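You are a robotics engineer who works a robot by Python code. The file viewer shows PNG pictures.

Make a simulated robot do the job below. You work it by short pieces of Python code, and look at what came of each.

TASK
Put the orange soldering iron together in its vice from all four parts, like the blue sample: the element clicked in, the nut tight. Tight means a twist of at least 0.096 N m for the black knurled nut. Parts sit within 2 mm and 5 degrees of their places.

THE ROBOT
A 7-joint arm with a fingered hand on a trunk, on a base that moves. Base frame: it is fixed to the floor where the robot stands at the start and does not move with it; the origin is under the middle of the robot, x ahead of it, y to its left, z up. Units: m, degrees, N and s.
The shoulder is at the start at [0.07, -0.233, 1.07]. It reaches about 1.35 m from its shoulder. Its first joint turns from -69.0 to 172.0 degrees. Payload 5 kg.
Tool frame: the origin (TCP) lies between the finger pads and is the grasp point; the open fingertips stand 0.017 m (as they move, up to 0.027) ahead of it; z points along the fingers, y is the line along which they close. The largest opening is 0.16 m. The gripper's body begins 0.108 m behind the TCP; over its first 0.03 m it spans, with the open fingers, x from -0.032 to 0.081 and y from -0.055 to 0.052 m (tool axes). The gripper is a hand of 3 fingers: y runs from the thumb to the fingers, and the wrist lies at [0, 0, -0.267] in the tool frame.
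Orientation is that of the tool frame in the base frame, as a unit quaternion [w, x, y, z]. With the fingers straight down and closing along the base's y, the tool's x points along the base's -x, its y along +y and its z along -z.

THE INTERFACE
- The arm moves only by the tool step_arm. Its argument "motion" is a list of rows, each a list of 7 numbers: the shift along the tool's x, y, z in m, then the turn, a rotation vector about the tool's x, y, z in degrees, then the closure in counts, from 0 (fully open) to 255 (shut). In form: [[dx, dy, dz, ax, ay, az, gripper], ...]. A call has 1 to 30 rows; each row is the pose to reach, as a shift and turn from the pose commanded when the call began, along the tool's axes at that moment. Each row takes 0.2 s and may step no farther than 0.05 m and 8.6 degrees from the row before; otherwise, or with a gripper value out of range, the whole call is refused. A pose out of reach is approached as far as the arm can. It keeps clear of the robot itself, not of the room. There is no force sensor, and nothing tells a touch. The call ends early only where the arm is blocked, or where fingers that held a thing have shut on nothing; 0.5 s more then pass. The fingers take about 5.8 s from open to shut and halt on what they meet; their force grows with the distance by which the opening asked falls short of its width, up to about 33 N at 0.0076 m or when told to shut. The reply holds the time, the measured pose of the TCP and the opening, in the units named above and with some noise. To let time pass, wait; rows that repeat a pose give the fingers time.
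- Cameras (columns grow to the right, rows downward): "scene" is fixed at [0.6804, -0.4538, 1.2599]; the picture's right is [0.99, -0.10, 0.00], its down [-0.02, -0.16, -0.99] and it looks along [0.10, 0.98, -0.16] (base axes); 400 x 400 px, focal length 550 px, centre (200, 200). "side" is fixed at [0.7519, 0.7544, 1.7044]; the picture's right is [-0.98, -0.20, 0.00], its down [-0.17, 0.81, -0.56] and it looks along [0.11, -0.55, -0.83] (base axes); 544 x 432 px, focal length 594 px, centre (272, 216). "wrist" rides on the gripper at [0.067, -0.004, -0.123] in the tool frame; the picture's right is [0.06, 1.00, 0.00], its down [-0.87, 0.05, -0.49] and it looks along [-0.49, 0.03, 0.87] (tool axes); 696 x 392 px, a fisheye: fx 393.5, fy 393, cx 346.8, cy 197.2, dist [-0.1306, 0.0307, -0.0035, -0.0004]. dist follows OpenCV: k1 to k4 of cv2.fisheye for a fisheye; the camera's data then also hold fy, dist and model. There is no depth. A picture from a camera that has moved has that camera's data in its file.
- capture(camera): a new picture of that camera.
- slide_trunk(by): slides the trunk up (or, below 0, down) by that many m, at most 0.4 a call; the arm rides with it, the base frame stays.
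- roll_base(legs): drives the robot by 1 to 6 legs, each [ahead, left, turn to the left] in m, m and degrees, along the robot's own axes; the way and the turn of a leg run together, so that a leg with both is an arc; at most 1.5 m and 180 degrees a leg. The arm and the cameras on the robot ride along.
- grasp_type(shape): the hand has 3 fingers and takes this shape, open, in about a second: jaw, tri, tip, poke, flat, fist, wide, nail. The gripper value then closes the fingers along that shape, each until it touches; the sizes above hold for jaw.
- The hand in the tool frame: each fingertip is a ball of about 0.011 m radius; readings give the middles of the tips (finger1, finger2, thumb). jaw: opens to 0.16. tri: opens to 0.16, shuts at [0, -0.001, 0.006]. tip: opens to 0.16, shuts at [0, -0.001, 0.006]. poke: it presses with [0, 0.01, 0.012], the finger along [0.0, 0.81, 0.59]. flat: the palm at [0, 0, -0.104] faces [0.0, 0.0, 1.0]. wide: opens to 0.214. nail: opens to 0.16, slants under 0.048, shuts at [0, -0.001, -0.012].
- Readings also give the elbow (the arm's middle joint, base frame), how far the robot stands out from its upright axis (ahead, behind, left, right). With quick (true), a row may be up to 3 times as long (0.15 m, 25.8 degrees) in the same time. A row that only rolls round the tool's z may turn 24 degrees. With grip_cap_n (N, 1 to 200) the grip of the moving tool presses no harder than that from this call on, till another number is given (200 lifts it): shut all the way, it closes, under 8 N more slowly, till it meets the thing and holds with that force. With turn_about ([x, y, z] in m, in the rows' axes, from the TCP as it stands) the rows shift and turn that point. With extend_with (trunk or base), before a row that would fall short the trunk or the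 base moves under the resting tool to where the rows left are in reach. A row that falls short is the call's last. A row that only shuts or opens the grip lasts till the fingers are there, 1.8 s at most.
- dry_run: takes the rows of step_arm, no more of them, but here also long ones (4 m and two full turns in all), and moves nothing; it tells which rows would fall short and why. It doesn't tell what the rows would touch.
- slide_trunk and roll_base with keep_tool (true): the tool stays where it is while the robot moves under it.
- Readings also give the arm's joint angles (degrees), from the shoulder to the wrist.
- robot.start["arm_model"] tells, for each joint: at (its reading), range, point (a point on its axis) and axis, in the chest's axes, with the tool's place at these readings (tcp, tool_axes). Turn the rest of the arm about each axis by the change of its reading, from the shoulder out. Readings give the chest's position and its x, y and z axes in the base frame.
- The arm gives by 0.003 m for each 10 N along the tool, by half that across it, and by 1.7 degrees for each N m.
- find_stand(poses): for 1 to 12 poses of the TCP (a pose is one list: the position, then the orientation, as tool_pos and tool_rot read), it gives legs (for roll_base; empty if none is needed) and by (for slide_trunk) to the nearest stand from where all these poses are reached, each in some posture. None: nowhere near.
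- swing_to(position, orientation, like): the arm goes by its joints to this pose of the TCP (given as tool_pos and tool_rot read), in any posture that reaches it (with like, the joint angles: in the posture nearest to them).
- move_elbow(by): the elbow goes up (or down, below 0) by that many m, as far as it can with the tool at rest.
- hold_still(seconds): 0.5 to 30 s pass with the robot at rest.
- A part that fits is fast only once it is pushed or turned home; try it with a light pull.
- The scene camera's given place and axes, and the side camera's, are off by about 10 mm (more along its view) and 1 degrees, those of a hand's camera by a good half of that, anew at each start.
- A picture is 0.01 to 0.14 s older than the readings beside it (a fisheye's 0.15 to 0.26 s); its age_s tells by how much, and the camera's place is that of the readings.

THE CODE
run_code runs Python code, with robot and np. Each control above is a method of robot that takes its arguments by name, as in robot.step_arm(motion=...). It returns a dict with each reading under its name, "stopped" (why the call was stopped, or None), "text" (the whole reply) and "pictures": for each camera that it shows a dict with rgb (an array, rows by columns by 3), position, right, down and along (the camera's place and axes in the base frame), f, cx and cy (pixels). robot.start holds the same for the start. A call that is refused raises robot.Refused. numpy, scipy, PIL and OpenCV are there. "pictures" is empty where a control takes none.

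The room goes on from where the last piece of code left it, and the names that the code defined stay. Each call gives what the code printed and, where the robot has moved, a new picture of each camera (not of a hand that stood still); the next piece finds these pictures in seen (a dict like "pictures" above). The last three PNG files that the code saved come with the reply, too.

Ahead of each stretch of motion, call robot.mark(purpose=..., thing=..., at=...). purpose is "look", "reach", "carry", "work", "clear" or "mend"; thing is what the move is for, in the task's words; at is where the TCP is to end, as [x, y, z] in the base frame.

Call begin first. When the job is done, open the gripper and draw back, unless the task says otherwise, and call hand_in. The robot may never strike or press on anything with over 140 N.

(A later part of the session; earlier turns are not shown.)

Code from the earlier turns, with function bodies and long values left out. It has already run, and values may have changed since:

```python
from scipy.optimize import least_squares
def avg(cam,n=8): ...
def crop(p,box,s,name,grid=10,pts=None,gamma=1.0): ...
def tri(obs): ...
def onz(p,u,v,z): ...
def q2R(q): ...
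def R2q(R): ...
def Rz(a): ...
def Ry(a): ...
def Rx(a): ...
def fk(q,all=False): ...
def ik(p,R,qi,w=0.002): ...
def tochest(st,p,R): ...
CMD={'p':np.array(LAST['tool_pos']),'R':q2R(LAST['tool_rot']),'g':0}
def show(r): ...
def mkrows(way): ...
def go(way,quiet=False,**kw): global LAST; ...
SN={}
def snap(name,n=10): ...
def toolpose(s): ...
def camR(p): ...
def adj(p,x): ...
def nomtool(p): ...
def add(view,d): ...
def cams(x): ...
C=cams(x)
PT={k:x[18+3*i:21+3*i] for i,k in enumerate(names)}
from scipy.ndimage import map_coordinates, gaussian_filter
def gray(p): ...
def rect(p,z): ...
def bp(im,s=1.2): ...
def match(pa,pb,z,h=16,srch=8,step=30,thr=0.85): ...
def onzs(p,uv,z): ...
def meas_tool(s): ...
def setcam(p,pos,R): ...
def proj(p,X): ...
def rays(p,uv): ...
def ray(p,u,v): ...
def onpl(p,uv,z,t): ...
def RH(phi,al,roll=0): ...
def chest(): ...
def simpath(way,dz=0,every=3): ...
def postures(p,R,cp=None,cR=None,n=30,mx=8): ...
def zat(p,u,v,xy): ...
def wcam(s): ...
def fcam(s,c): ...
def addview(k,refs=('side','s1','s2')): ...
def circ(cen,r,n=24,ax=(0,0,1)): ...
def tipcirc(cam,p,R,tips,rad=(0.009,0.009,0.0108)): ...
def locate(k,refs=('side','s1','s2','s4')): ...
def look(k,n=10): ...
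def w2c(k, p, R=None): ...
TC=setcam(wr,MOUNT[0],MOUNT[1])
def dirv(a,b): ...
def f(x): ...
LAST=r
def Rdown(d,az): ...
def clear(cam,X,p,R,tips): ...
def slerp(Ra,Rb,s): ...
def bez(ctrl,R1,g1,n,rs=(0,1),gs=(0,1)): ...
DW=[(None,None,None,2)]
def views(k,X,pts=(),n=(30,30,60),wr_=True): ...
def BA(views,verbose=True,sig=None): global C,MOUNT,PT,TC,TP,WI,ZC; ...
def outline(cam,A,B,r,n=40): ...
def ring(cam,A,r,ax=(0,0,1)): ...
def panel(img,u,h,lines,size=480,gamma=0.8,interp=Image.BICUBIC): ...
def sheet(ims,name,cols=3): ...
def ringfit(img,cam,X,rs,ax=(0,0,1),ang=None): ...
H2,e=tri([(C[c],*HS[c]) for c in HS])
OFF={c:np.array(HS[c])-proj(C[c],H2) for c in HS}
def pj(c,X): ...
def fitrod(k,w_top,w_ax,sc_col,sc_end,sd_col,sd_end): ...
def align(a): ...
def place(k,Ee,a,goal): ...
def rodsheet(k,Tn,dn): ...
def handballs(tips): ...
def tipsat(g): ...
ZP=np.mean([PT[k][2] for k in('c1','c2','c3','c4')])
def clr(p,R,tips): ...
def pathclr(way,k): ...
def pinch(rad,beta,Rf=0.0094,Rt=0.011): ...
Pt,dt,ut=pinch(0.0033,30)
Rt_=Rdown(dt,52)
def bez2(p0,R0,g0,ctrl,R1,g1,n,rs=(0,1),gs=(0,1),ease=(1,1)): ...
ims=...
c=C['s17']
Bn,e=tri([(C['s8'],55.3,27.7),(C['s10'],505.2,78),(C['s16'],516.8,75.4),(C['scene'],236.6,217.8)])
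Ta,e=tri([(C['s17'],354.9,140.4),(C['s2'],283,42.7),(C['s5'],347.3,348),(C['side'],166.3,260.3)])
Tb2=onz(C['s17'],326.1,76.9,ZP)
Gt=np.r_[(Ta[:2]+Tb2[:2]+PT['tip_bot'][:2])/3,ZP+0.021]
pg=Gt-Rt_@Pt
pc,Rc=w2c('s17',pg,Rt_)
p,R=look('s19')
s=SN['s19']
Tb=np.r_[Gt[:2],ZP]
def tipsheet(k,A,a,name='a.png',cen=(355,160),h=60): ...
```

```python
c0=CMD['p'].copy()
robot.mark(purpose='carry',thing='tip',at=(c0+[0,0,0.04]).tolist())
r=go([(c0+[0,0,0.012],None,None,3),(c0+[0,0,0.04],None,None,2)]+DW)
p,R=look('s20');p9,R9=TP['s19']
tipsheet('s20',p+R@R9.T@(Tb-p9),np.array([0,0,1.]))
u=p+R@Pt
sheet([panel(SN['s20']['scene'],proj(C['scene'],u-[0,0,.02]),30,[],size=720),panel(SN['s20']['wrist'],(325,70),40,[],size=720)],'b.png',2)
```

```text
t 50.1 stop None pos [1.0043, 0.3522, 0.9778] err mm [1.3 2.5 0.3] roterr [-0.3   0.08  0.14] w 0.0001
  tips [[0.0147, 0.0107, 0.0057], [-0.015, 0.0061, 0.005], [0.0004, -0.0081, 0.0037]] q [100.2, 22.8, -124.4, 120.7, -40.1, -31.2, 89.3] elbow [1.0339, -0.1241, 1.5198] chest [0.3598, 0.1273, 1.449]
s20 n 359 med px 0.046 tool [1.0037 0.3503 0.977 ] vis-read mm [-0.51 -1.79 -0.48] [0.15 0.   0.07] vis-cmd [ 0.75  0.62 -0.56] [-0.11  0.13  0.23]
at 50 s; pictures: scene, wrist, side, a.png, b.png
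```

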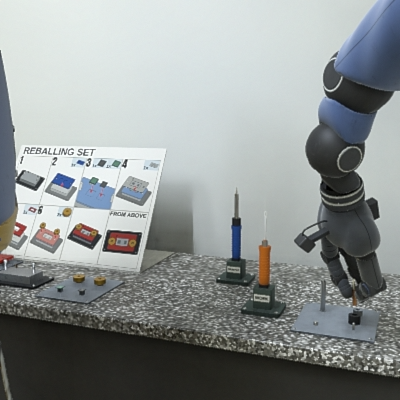

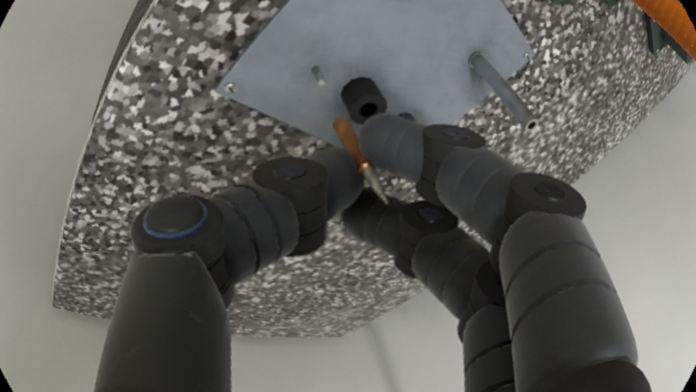

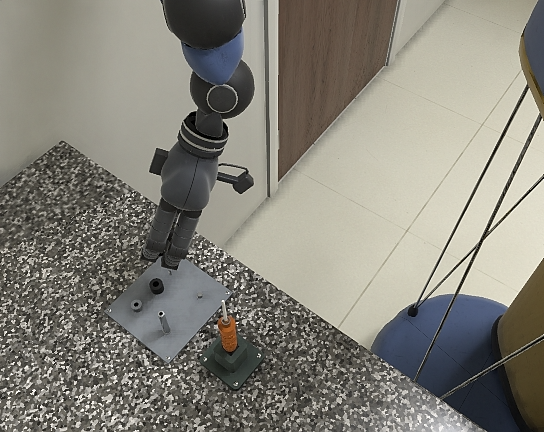

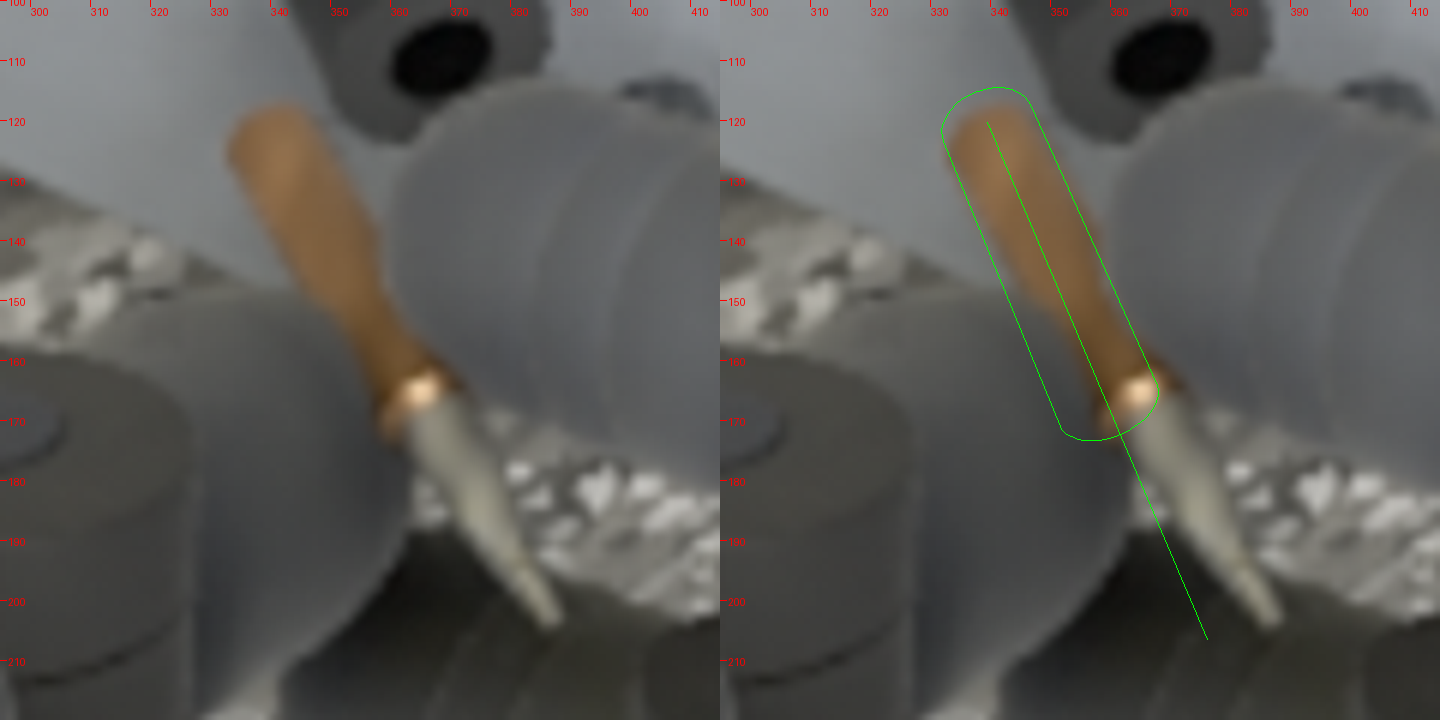

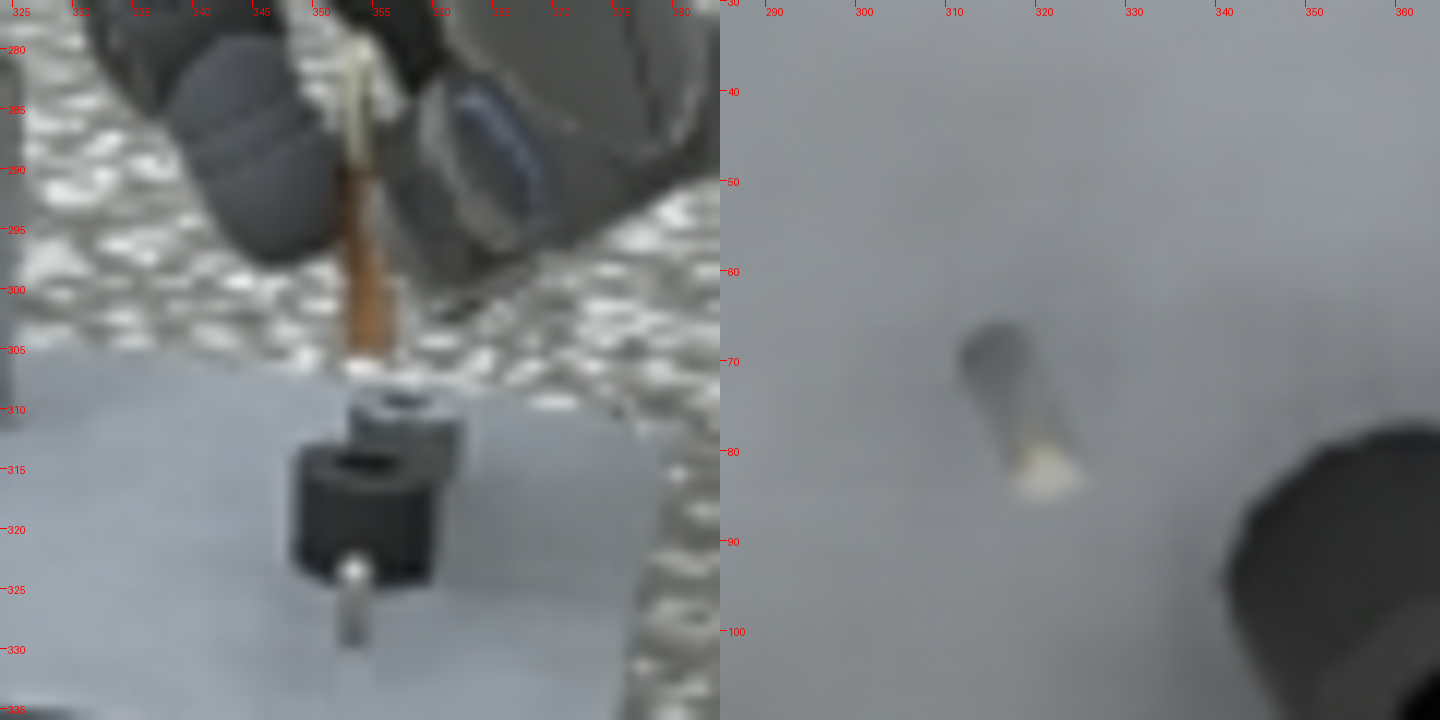

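```python
LT=0.0437;LB=0.026
def fitmono(obs,Ls,P0,d0,sP=0.0007):
    # obs: wrist pixels of axis points at heights Ls above the lower end; P0 prior for lower end
    def f(x):
        a=-dirv(*x[3:5]);return np.r_[np.concatenate([(proj(TC,x[:3]+a*L)-o)/0.5 for o,L in zip(obs,Ls)]),(x[:3]-P0)/sP]
    so=least_squares(f,np.r_[P0,d0[:2]/d0[2]],x_scale='jac');print('res',so.fun.round(1));return so.x[:3],dirv(*so.x[3:5])
p8,R8=TP['s18']
Bt0,d0=fitmono([(339.5,122.7),(360.3,170.3),(376.2,208.2)],[0,LB,LT],R8.T@(Tb-p8),dt);print('check standing: tilt',np.degrees((R8@-d0)[:2]),(p8+R8@Bt0-Tb)*1000)
print([zat(C['s18'],*uv,Gt[:2])[2]-ZP for uv in [(339.5,122.7),(360.3,170.3),(376.2,208.2)]])
Bt,dt2=fitmono([(341,123.3),(366,167.3),(386.5,202.3)],[0,LB,LT],R9.T@(Tb-p9),dt);print(Bt*1000,dt2,np.degrees((TP['s20'][1]@-dt2)[:2]))
p,R=TP['s20'];print([proj(C['scene'],p+R@(Bt-dt2*L)) for L in (0,LB,LT)])
RT,e=tri([(C['scene'],265.45-OFF['scene'][0],211.3-OFF['scene'][1]),(C['side'],222.9-OFF['side'][0],301.1-OFF['side'][1])]);print(RT,e,(RT-H2)*1000)
Rr=Rdown(dt2,28);pp=RT+[0,0,0.008]-Rr@Bt
pc,Rc=w2c('s20',pp,Rr)
way=bez([CMD['p']+[0,0,0.17],pc+[0.02,-0.015,0.04],pc],Rc,None,16,rs=(0.05,0.9))+DW
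pathclr(way,'s20');simpath(way)
```

```text
res [ 0.2  0.3 -0.8 -1.1  0.5  0.7 -0.5  0.4  0. ]
check standing: tilt [-0.6363 -0.0895] [0.2424 0.2826 0.1929]
[np.float64(0.0004558031825843134), np.float64(0.026562478288833735), np.float64(0.043677436577445716)]
res [-0.3  0.  -0.  -1.4  0.1  0.8 -1.6  0.9 -0.4]
[14.7845 -6.2303 23.2006] [ 0.317  -0.3811  0.8685] [-4.6981  2.5138]
[array([354.5573, 306.3188]), array([353.6992, 290.6306]), array([353.111 , 279.8843])]
[0.8736 0.4621 1.0861] [array([-0.1,  0. ]), array([-0.1, -0. ])] [-0.2966 -0.2574 52.411 ]
{'rod': (16.9, 17), 'handle': (74.0, 15), 'nut': (45.3, 0), 'sleeve': (67.0, 0), 'tip': (18.4, 0), 'holder': (71.7, 0), 'blue': (136.9, 17), 'plate': (59.4, 0)}
2 [ 105.   22. -122.  124.  -45.  -29.   99.] 0.0 elbow [ 1.03 -0.13  1.56] j5 [0.92 0.23 1.35] wrist [0.91 0.25 1.26]
5 [ 111.   18. -118.  126.  -54.  -26.  118.] 0.0 elbow [ 1.02 -0.08  1.62] j5 [0.88 0.27 1.42] wrist [0.88 0.28 1.33]
8 [ 114.    9. -114.  127.  -61.  -23.  139.] 0.0 elbow [ 1.   -0.    1.67] j5 [0.81 0.32 1.46] wrist [0.82 0.33 1.37]
11 [ 115.    1. -113.  126.  -66.  -20.  156.] 0.0 elbow [0.97 0.07 1.68] j5 [0.76 0.37 1.46] wrist [0.78 0.37 1.37]
14 [ 115.   -3. -112.  125.  -68.  -20.  163.] 0.0 elbow [0.96 0.11 1.67] j5 [0.74 0.39 1.45] wrist [0.76 0.39 1.36]
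17 [ 115.   -3. -113.  125.  -68.  -20.  163.] 0.0 elbow [0.96 0.11 1.67] j5 [0.74 0.4  1.44] wrist [0.76 0.39 1.35]
at 50 s; pictures: none, as the robot has not moved
```

```python
Rr=Rdown(dt2,38);pp=RT+[0,0,0.008]-Rr@Bt
pc,Rc=w2c('s20',pp,Rr)
v=Rr@(MOUNT[0]-Bt);print('wrist cam az',np.degrees(np.arctan2(v[1],v[0])))
way=bez([CMD['p']+[0,0,0.17],pc+[0.02,-0.015,0.04],pc],Rc,None,16,rs=(0.05,0.9))+DW
t=robot.dry_run(motion=mkrows(way)[0])['text'];print(t);assert t.startswith('every')
robot.mark(purpose='carry',thing='tip',at=pp.tolist())
r=go(way)
p,R=look('s21')
def tipsheet2(k,Bt,dd):
    p,R=TP[k];s=SN[k];A=p+R@Bt;a=-R@dd;ims=[];print('pred end-RT',(A-RT)*1000,np.degrees(a[:2]),'scene',pj('scene',A),pj('scene',RT),'wrist',proj(C[k],A),proj(C[k],RT))
    for L in (0,1):
        for c in('scene','side'):
            ims.append(panel(s[c],pj(c,RT+[0,0,0.003]),12,[outline(C[c],A,A+a*LB,0.00315)+OFF[c],outline(C[c],H2,RT,0.0018)+OFF[c]] if L else []))
        ims.append(panel(s['wrist'],proj(C[k],A-a*0.004),24,[outline(C[k],A,A+a*LB,0.00315),outline(C[k],H2,RT,0.0018)] if L else []))
    sheet(ims,'a.png');tipsheet(k,A,a,'b.png',cen=(350,140),h=80)
tipsheet2('s21',Bt,dt2)
```

```text
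wrist cam az -163.36579067794133
every row is in reach
fingertips at the last pose, as now bent (base frame): [[0.869, 0.473, 1.116], [0.895, 0.46, 1.125], [0.879, 0.451, 1.116]]
t 53.7 stop None pos [0.8787, 0.4572, 1.1222] err mm [0.6 1.  0.3] roterr [ 0.19 -0.01  0.15] w 0.0001
  tips [[0.0156, 0.0098, 0.0056], [-0.015, 0.0061, 0.005], [-0.0001, -0.0095, 0.0037]] q [113.5, 1.0, -112.4, 126.1, -64.1, -22.9, 150.2] elbow [0.9768, 0.0813, 1.6602] chest [0.3578, 0.1288, 1.4498]
s21 n 213 med px 0.043 tool [0.8786 0.4568 1.1215] vis-read mm [ 0.08 -0.74 -0.06] [-0.01 -0.19  0.02] vis-cmd [ 0.5   0.66 -0.38] [ 0.13 -0.19  0.22]
pred end-RT [-0.0987  0.1589  8.1759] [-0.3113 -0.2462] scene [265.3951 206.6798] [265.3908 211.3152] wrist [340.8657 123.3224] [333.6847 112.0682]
at 54 s; pictures: scene, wrist, side, a.png, b.png
```

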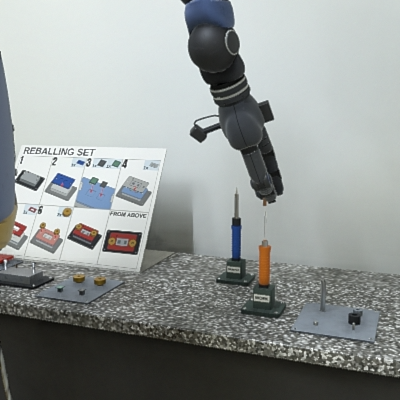

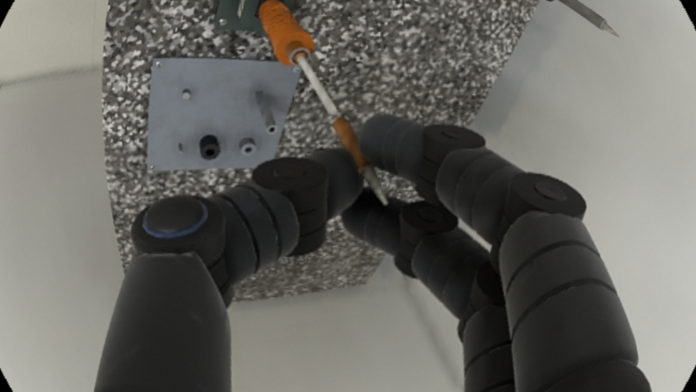

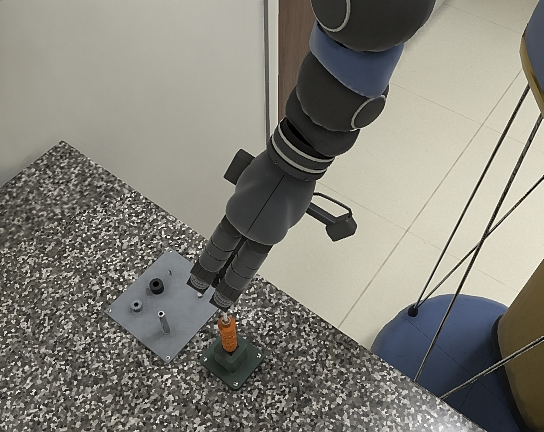

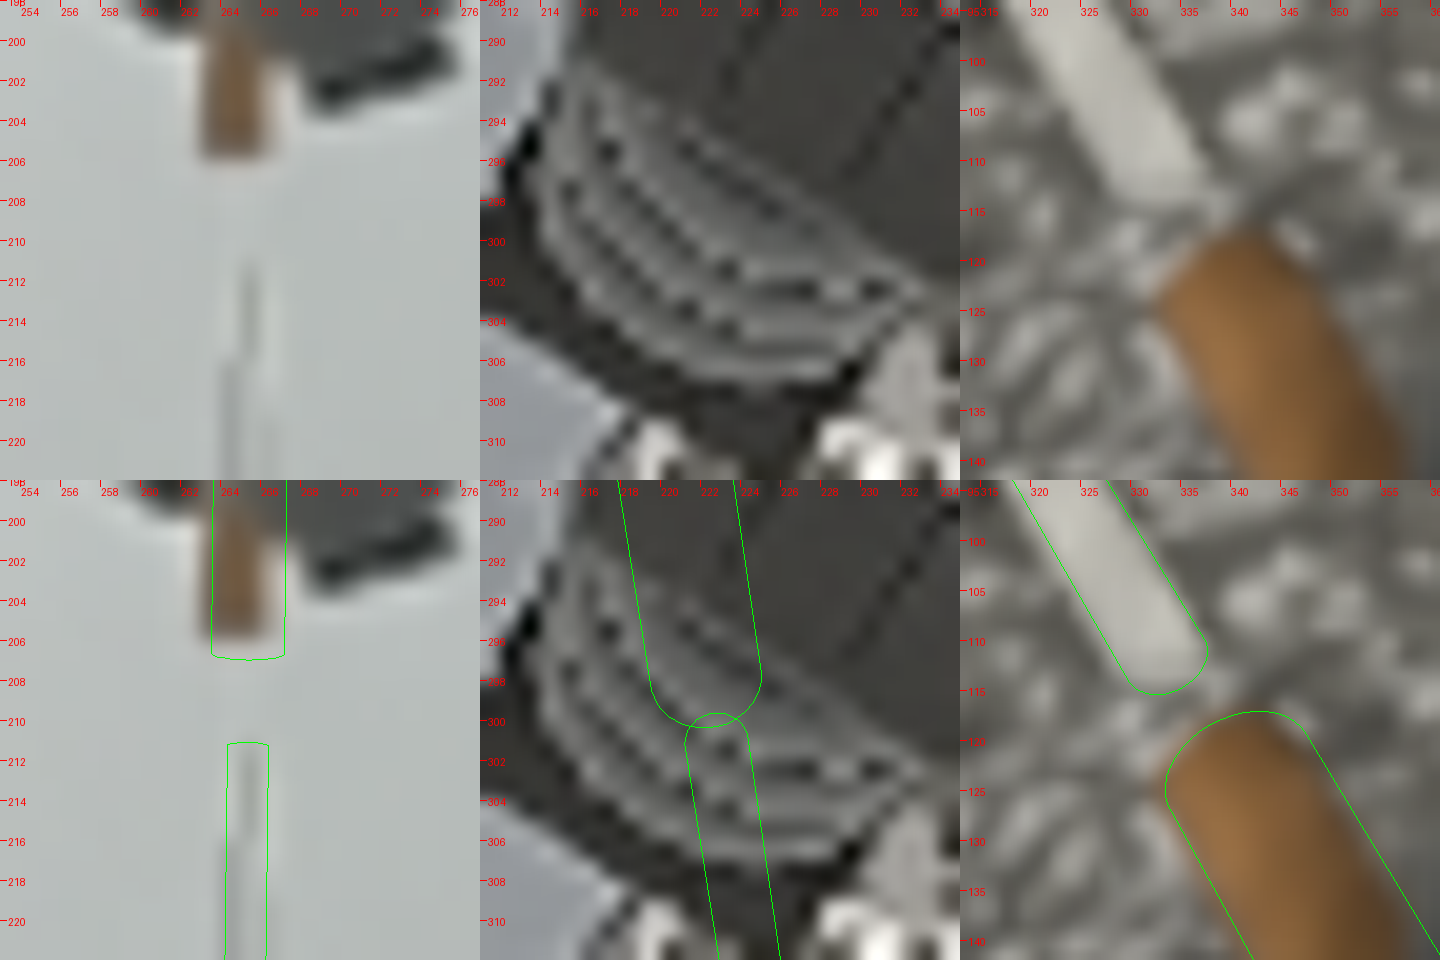

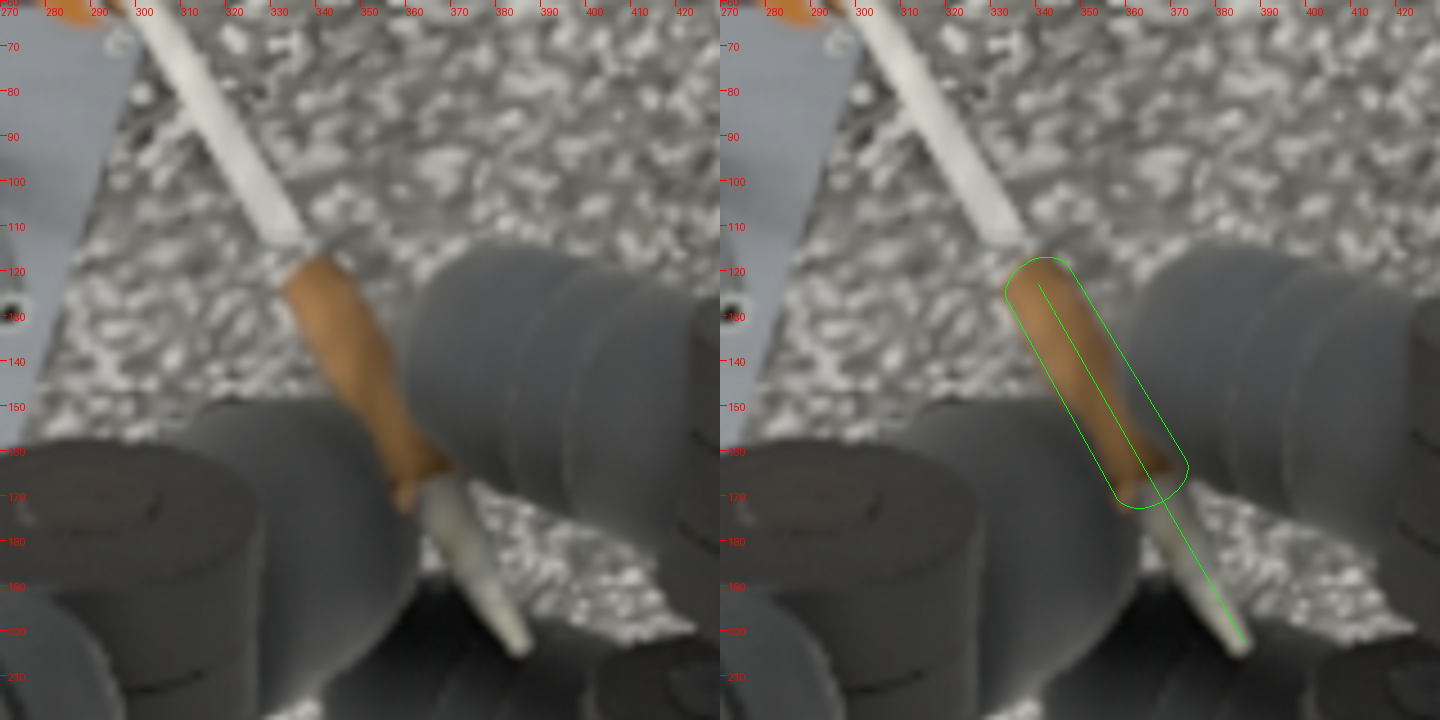

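```python
g=gray(SN['s21']['scene']);g17=gray(SN['s17']['scene']);g20=gray(SN['s20']['scene']);g0=gray(SN['s3']['scene']);print('   ',np.arange(260,271))
for y in range(199,208): print(y,g[y,260:271].round().astype(int))
for y in range(208,222): print(y,(g17[y,260:271]-g17[y,256:260].mean()).round().astype(int),(g20[y,260:271]-g20[y,256:260].mean()).round().astype(int),(g[y,260:271]-g[y,256:260].mean()).round().astype(int))
def profile(k,A,a,Ls,ch=None,w=12):
    c=C[k];im=SN[k]['wrist']['flt'];g=im.mean(2) if ch is None else im@np.array(ch,float);t=np.arange(-w,w+.01,0.25);P=[]
    for L in Ls:
        u=proj(c,A+a*L);v=proj(c,A+a*(L+1e-4))-u;v/=np.linalg.norm(v);n=np.array([v[1],-v[0]])
        q=u+np.outer(t,n);P.append(map_coordinates(g,[q[:,1]-.5,q[:,0]-.5],order=3))
    P=np.mean(P,0);dP=np.gradient(P);i,j=dP[:len(t)//2].argmax(),len(t)//2+dP[len(t)//2:].argmin()
    def cen(i,sg):
        sl=slice(max(i-6,0),i+7);ww=np.maximum(sg*dP[sl],0)**2;return (t[sl]*ww).sum()/ww.sum()
    l,r_=cen(i,1),cen(j,-1);mm=np.linalg.norm(A+a*np.mean(Ls)-c['position'])/c['f']*1000
    return round((l+r_)/2*mm,2),round((r_-l)*mm,2)
p,R=TP['s21'];A=p+R@Bt;a=-R@dt2;Z=np.array([0,0,1.])
print('rod lateral off, width',profile('s21',RT,Z,np.arange(-0.012,-0.002,0.0005)),profile('s21',RT,Z,np.arange(-0.04,-0.03,0.0005)))
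print('tip',profile('s21',A,a,np.arange(0.001,0.008,0.0005),(1,0,-1)))
X1,e=tri([(C['scene'],265.4,211.2),(C['s21'],333.2,111.2)]);print(X1,e)
X2,e=tri([(C['scene'],264.7,205.8),(C['s21'],340.3,123.6)]);print(X2,e,(X2-X1)*1000)
```

```text
[260 261 262 263 264 265 266 267 268 269 270]
199 [130  87  91  87  75  70  63  59  58  56  56]
200 [186 192 193 107  70  71  69  67  59  58  57]
201 [180 186 190  95  70  73 111 118  68  60  50]
202 [177 182 185  88  69  76 138 173  79  26  40]
203 [177 180 173  85  70  75 139 185 121  81 109]
204 [175 179 169  84  67  72 134 182 180 180 180]
205 [175 177 166  98  86  90 140 176 176 176 176]
206 [174 177 178 164 166 167 177 176 172 172 173]
207 [174 175 175 175 179 177 175 172 171 172 173]
208 [-1  0 -1 -1  1  0 -2 -2 -1 -2 -2] [-1  0 -1 -1  0 -1 -1 -2 -2 -3 -3] [-1 -1 -1 -2  2  1 -2 -5 -4 -3 -2]
209 [-1  0 -1 -1  1 -1 -2 -2 -2 -2 -2] [ 0  0 -1  0  2  0 -1 -2 -2 -3 -2] [-1 -1 -1 -3  0  0 -3 -4 -3 -3 -4]
210 [-1  0 -1 -1  0  3 -2 -2 -2 -1 -2] [ 0  0 -1 -2  1  3 -2 -4 -3 -2 -2] [-1 -1 -1 -2  2 -2 -2 -3 -3 -3 -3]
211 [ 0  0  0 -2 12 32  7 -3 -2 -1 -1] [ 0  0 -1 -2 12 22  6 -2 -2 -2 -2] [ -1   0  -1  -2   1 -15   1  -1  -3  -3  -3]
212 [ 0  0 -1  0 25 31 11 -3 -3 -2 -2] [-1  0 -1  1 20 10  8 -1 -2 -2 -2] [ -1   0  -1  -1   4 -27   4  -1  -3  -3  -2]
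213 [ 0  0 -1  0 23 19 10 -3 -3 -3 -2] [-1  0  0  1 19  0  8 -1 -2 -2 -2] [  0   0   0   1   8 -27   9   1  -2  -2  -1]
214 [-1 -1 -1  0 20 14  9 -2 -3 -2 -3] [ 0 -1 -1  0 18 -1  8 -1 -3 -2 -2] [ -1   0   0   2   7 -25   9   0  -2  -1  -1]
215 [ 0 -1  0  1 23 23  9 -2 -3 -2 -1] [ 0 -1 -1  2 22 12  8 -1 -3 -2 -1] [  0   0  -1   2   1 -22   9   0  -3  -2  -2]
216 [-1 -1 -1 -1 15 30 12 -2 -2 -1 -1] [-1 -1 -1 -1 15 25  9 -2 -4 -3 -2] [ -1   0  -1   0 -23  -9  11   0  -3  -1  -2]
217 [ 0  0  0  0 14 28 10 -1 -2 -2 -2] [ 0 -1  0 -1 13 25  8 -2 -2 -2 -2] [ -1   0   0   0 -27  -8   5   0  -2  -1  -2]
218 [ 0  0 -1  0 13 26  2 -2 -1 -1 -2] [ 1  0  0 -1 12 23  0 -1 -1 -2 -1] [ -1   0   2   0 -28  -8  -3   0  -1  -1  -2]
219 [-1  0  0  0 12 23 -8 -2  0 -1 -1] [ 0  0  0 -1 12 22 -9 -2  0 -1 -1] [  1   1   2   2 -29  -9 -12  -2  -1  -1  -2]
220 [  0   1   0   1  12  23 -10  -2   0   0   0] [  0   0   0   0  12  22 -10  -2  -1  -2  -1] [  1   1   2   1 -29  -8 -12  -1  -1  -1  -2]
221 [  0   1   0   0  11  19 -11  -1  -1   0  -1] [  1   1   1   1  11  20 -11  -1  -1   0  -1] [  1   0   2   0 -29  -9 -12  -1  -1  -2  -2]
rod lateral off, width (np.float64(-0.21), np.float64(3.84)) (np.float64(-0.27), np.float64(4.06))
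tip (np.float64(-0.31), np.float64(5.94))
[0.8736 0.462  1.0861] [array([-0.2,  0.2]), array([0.3, 1. ])]
[0.8723 0.4616 1.0959] [array([-0.1,  0.1]), array([0.2, 0.5])] [-1.2974 -0.4127  9.7884]
at 54 s; pictures: none, as the robot has not moved
```

```python
p,R=TP['s21'];Bt=R.T@(X2-p);RT=X1
Bt,dt2=fitmono([(340.3,123.6),(365.3,167.6),(385.8,202.6)],[0,LB+0.0005,LT],Bt,dt2,0.0001);print(np.degrees((R@-dt2)[:2]))
c0=CMD['p'].copy()
robot.mark(purpose='carry',thing='tip',at=(c0+[0,0,-0.008]).tolist())
r=go([(c0+[0.0013,0.0004,-0.0078],None,None,3)]+DW)
p,R=look('s22');tipsheet2('s22',Bt,dt2)
def pr(k,y0,y1,x0=260,x1=271):
    g=gray(SN[k]['scene']);print('   ',np.arange(x0,x1))
    for y in range(y0,y1): print(y,g[y,x0:x1].round().astype(int))
pr('s22',205,216)
A=p+R@Bt;a=-R@dt2
print('rod',profile('s22',RT,Z,np.arange(-0.016,-0.006,0.0005)),'tip',profile('s22',A,a,np.arange(0.001,0.008,0.0005),(1,0,-1)))
```

```text
res [ 0.2  0.9  0.7 -0.  -0.4 -0.   0.4 -0.3  0.1]
[-2.1893 -0.725 ]
t 54.8 stop None pos [0.8808, 0.4591, 1.114] err mm [ 1.4  2.5 -0.1] roterr [ 0.19 -0.01  0.15] w 0.0001
  tips [[0.0156, 0.0098, 0.0056], [-0.015, 0.0061, 0.005], [-0.0001, -0.0095, 0.0037]] q [112.7, 0.9, -112.9, 125.7, -63.9, -23.7, 149.7] elbow [0.976, 0.0805, 1.6556] chest [0.3578, 0.1288, 1.4498]
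s22 n 201 med px 0.044 tool [0.8806 0.4574 1.1135] vis-read mm [-0.18 -1.3   0.01] [ 0.03 -0.16  0.06] vis-cmd [ 1.22  0.85 -0.56] [ 0.16 -0.16  0.23]
pred end-RT [0.6734 0.1816 1.7842] [-2.1583 -0.7549] scene [265.8051 210.285 ] [265.4274 211.3174] wrist [340.3965 124.0383] [338.2494 120.311 ]
    [260 261 262 263 264 265 266 267 268 269 270]
205 [177 179 180 173  84  62  65  77  75  55  54]
206 [175 176 180 170  83  59  79 137 148  66  23]
207 [175 175 177 169  83  59  81 144 160  86  57]
208 [175 174 178 167  84  56  81 148 180 165 151]
209 [174 174 177 166  85  59  86 152 176 177 176]
210 [173 173 177 176 118 104 121 163 172 173 173]
211 [173 173 173 178 182 171 178 175 171 171 171]
212 [173 173 172 175 191 177 185 174 169 171 171]
213 [174 173 174 174 189 170 180 172 170 171 170]
214 [173 173 173 175 182 166 181 173 171 171 171]
215 [173 173 174 175 173 149 178 173 171 172 171]
rod (np.float64(-0.19), np.float64(3.86)) tip (np.float64(0.01), np.float64(5.84))
at 55 s; pictures: scene, wrist, side, a.png, b.png
```

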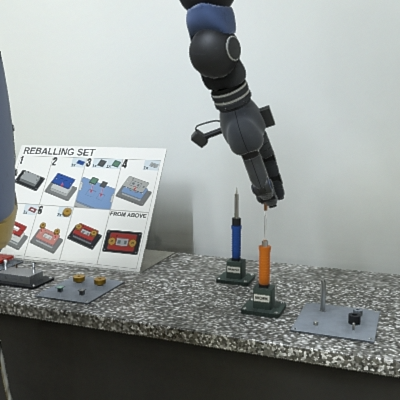

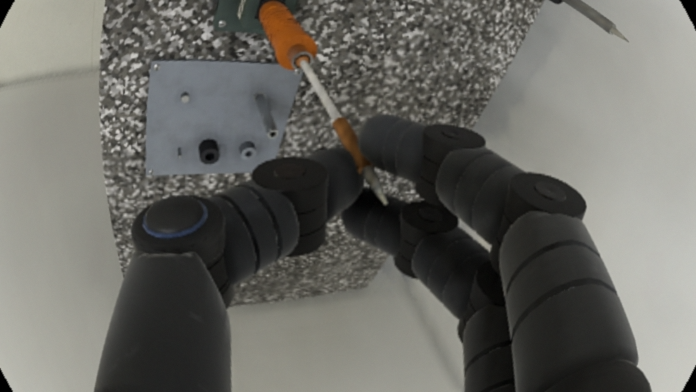

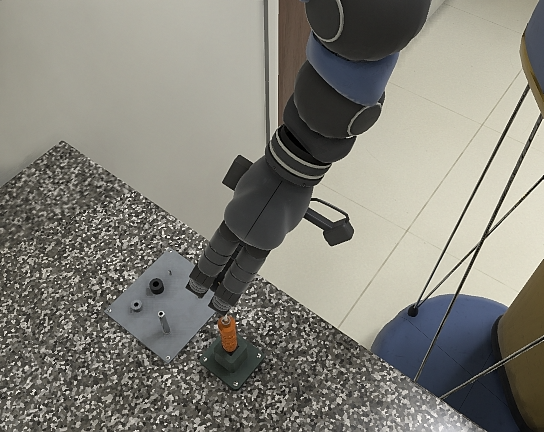

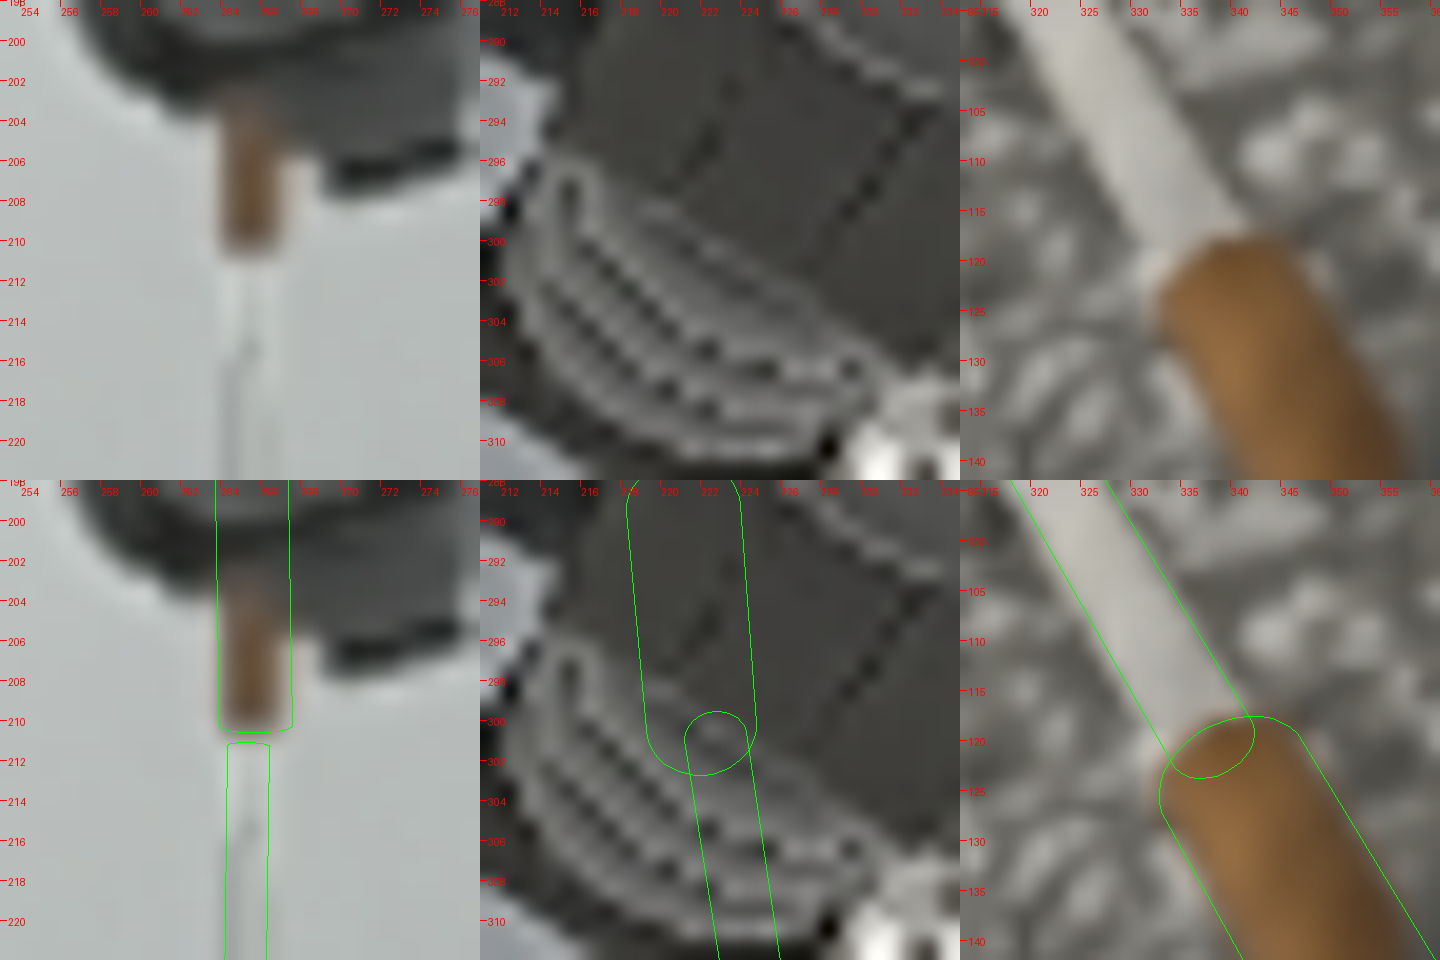

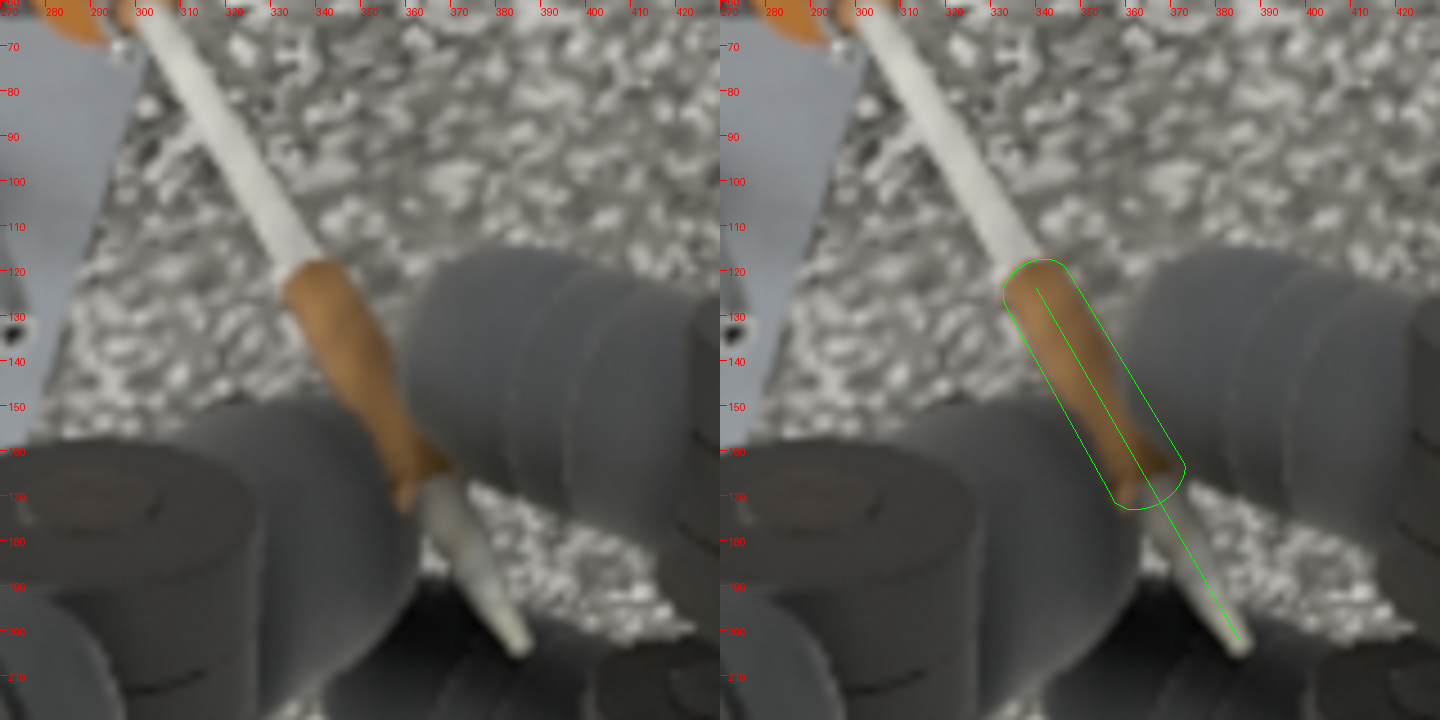

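```python
c0=CMD['p'].copy()
robot.mark(purpose='carry',thing='tip',at=(c0+[0,0,-0.0045]).tolist())
r=go([(c0+[-0.0004,-0.0003,-0.0005],None,None,1),(c0+[-0.0004,-0.0003,-0.0045],None,None,4)]+DW)
p,R=look('s23');tipsheet2('s23',Bt,dt2);pr('s23',205,218)
A=p+R@Bt;a=-R@dt2
print('rod',profile('s23',RT,Z,np.arange(-0.02,-0.01,0.0005)),'tip',profile('s23',A,a,np.arange(0.001,0.008,0.0005),(1,0,-1)))
```

```text
t 56.3 stop None pos [0.8799, 0.4577, 1.1098] err mm [0.9 1.4 0.2] roterr [ 0.19 -0.01  0.15] w 0.0001
  tips [[0.0156, 0.0098, 0.0056], [-0.015, 0.0061, 0.005], [-0.0001, -0.0095, 0.0037]] q [112.4, 0.8, -113.1, 125.7, -63.9, -24.1, 149.8] elbow [0.9801, 0.081, 1.6512] chest [0.3578, 0.1289, 1.4497]
s23 n 210 med px 0.043 tool [0.8798 0.457  1.1096] vis-read mm [ 0.25 -0.94 -0.33] [ 0.   -0.1   0.05] vis-cmd [0.81 0.72 0.05] [ 0.16 -0.15  0.23]
pred end-RT [-0.1362 -0.2492 -2.1023] [-2.1521 -0.7529] scene [265.3585 212.531 ] [265.4274 211.3174] wrist [340.3965 124.0383] [342.8842 127.263 ]
    [260 261 262 263 264 265 266 267 268 269 270]
205 [110  50  45  54  56  65  61  58  56  55  54]
206 [179 115 106 104  53  67  63  59  57  55  55]
207 [181 180 183 139  60  76  69  69  58  56  55]
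208 [173 177 181 136  61  73  82 126  79  56  49]
209 [173 174 177 133  58  58  93 173 103  41  39]
210 [173 175 178 128  59  56  91 175 147 102 107]
211 [173 174 177 124  58  53  90 182 182 176 179]
212 [172 175 175 130  86  73 102 181 178 176 176]
213 [172 173 175 178 175 146 159 180 174 172 172]
214 [173 172 172 176 182 155 158 175 173 172 172]
215 [173 172 172 174 182 154 159 174 172 172 172]
216 [173 173 174 174 171 155 161 173 172 171 171]
217 [173 173 174 173 145 148 162 173 172 170 171]
rod (np.float64(-0.25), np.float64(3.8)) tip (np.float64(0.04), np.float64(5.77))
at 56 s; pictures: scene, wrist, side, a.png, b.png
```

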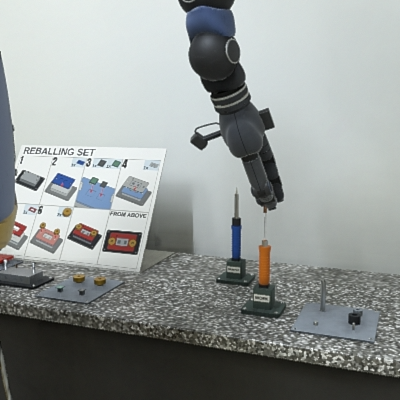

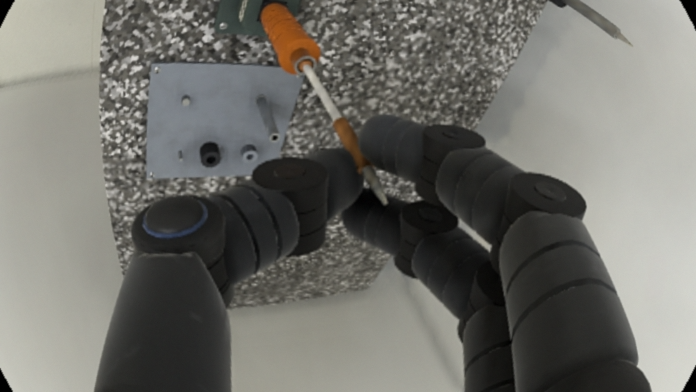

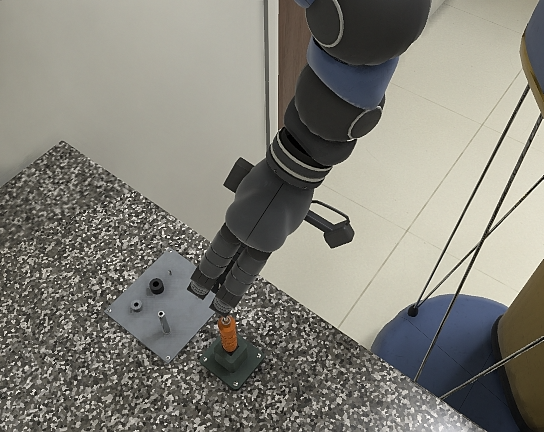

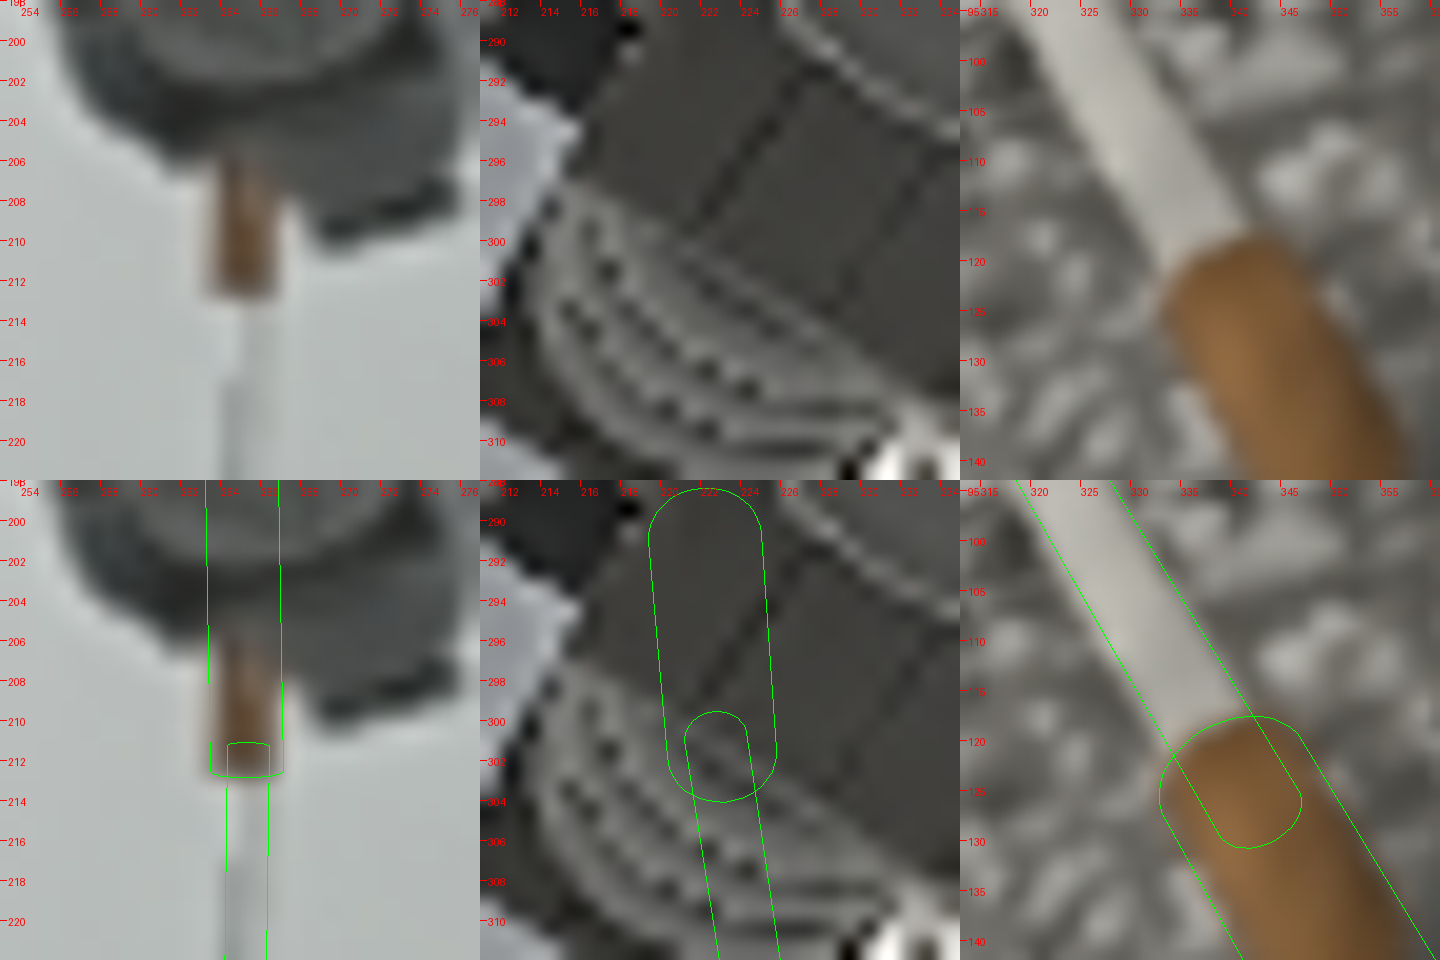

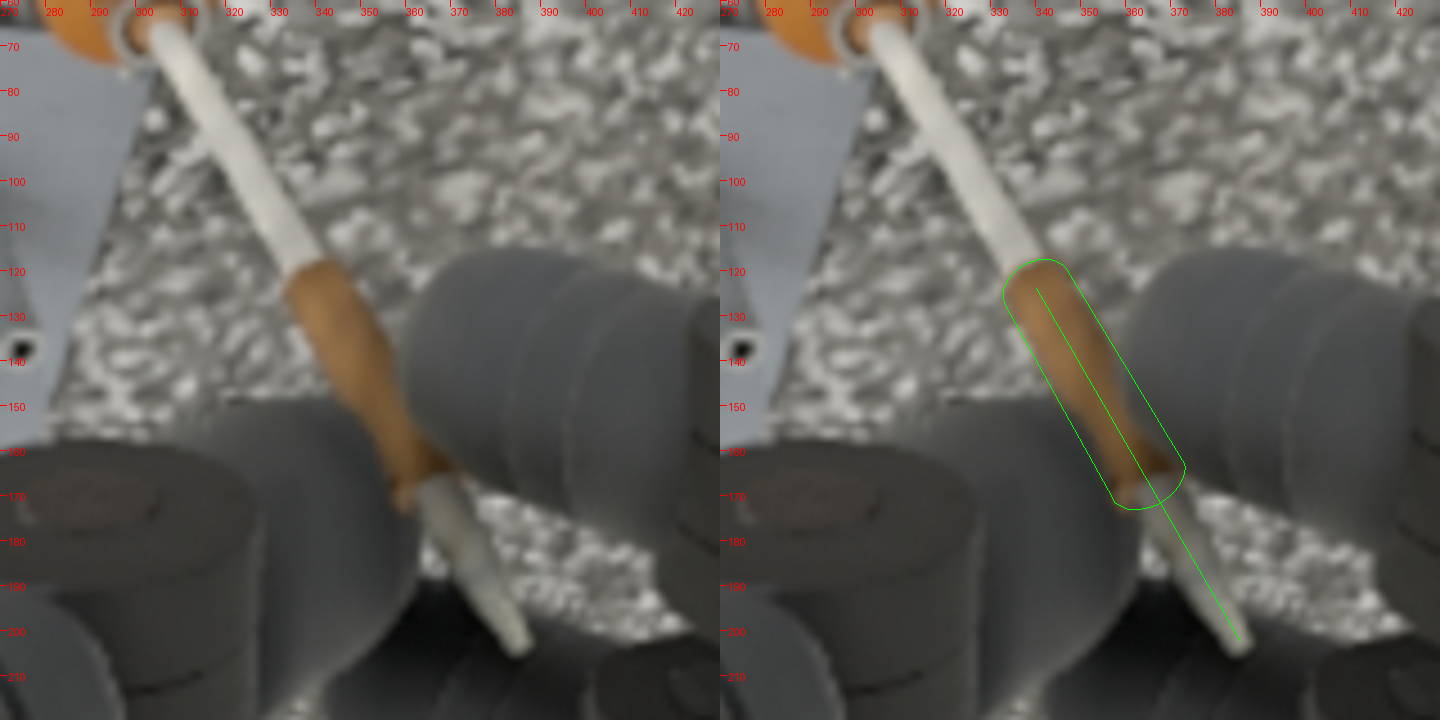

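```python
p,R=TP['s23'];A=p+R@Bt;a=-R@dt2;a2=a*0.7+Z*0.3;a2/=np.linalg.norm(a2)
pc,Rc=place('s23',A,a2,RT+[0.0001,-0.0002,-0.008])
robot.mark(purpose='carry',thing='tip',at=(pc+[0,0,-0.017]).tolist())
r=go([(pc,Rc,None,3),(pc+[0,0,-0.013],None,None,4),(pc+[0,0,-0.017],None,None,3)]+DW)
p,R=look('s24');tipsheet2('s24',Bt,dt2);pr('s24',218,230)
print('apex z',(p+R@(Bt-dt2*LT))[2])
```

```text
t 58.8 stop None pos [0.8802, 0.4575, 1.0874] err mm [0.3 0.9 0.9] roterr [-0.08  0.    0.17] w 0.0001
  tips [[0.0156, 0.0098, 0.0056], [-0.015, 0.0061, 0.005], [-0.0001, -0.0095, 0.0037]] q [110.5, 0.9, -114.4, 124.4, -62.4, -24.2, 148.0] elbow [0.989, 0.0835, 1.6307] chest [0.3585, 0.1302, 1.4507]
s24 n 242 med px 0.049 tool [0.8808 0.4571 1.0867] vis-read mm [ 0.41 -1.17 -0.77] [ 0.12 -0.14  0.04] vis-cmd [0.88 0.49 0.2 ] [ 0.05 -0.09  0.26]
pred end-RT [  0.1419  -0.4795 -24.8502] [-0.5881 -0.1161] scene [265.3244 225.3402] [265.4274 211.3174] wrist [340.3965 124.0383] [365.3037 164.2699]
    [260 261 262 263 264 265 266 267 268 269 270]
218 [153  88  68  70  76  74  62  58  57  55  55]
219 [179 163 135 115  73  73  64  59  57  56  56]
220 [175 178 180 167  84  69  69  71  63  57  57]
221 [172 174 178 167  83  67  78 126  99  55  46]
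222 [172 172 175 152  78  61  88 161 118  47  45]
223 [172 173 176 154  79  60  91 169 151 104 119]
224 [171 172 174 144  77  58  87 166 175 169 172]
225 [170 171 173 150  96  74  96 163 171 170 169]
226 [170 171 175 174 137 130 143 172 170 167 166]
227 [172 171 173 174 136 135 150 170 168 167 165]
228 [171 171 172 173 139 144 158 169 167 167 166]
229 [171 170 172 172 138 151 165 168 166 167 167]
apex z 1.1049573842698375
at 59 s; pictures: scene, wrist, side, a.png, b.png
```

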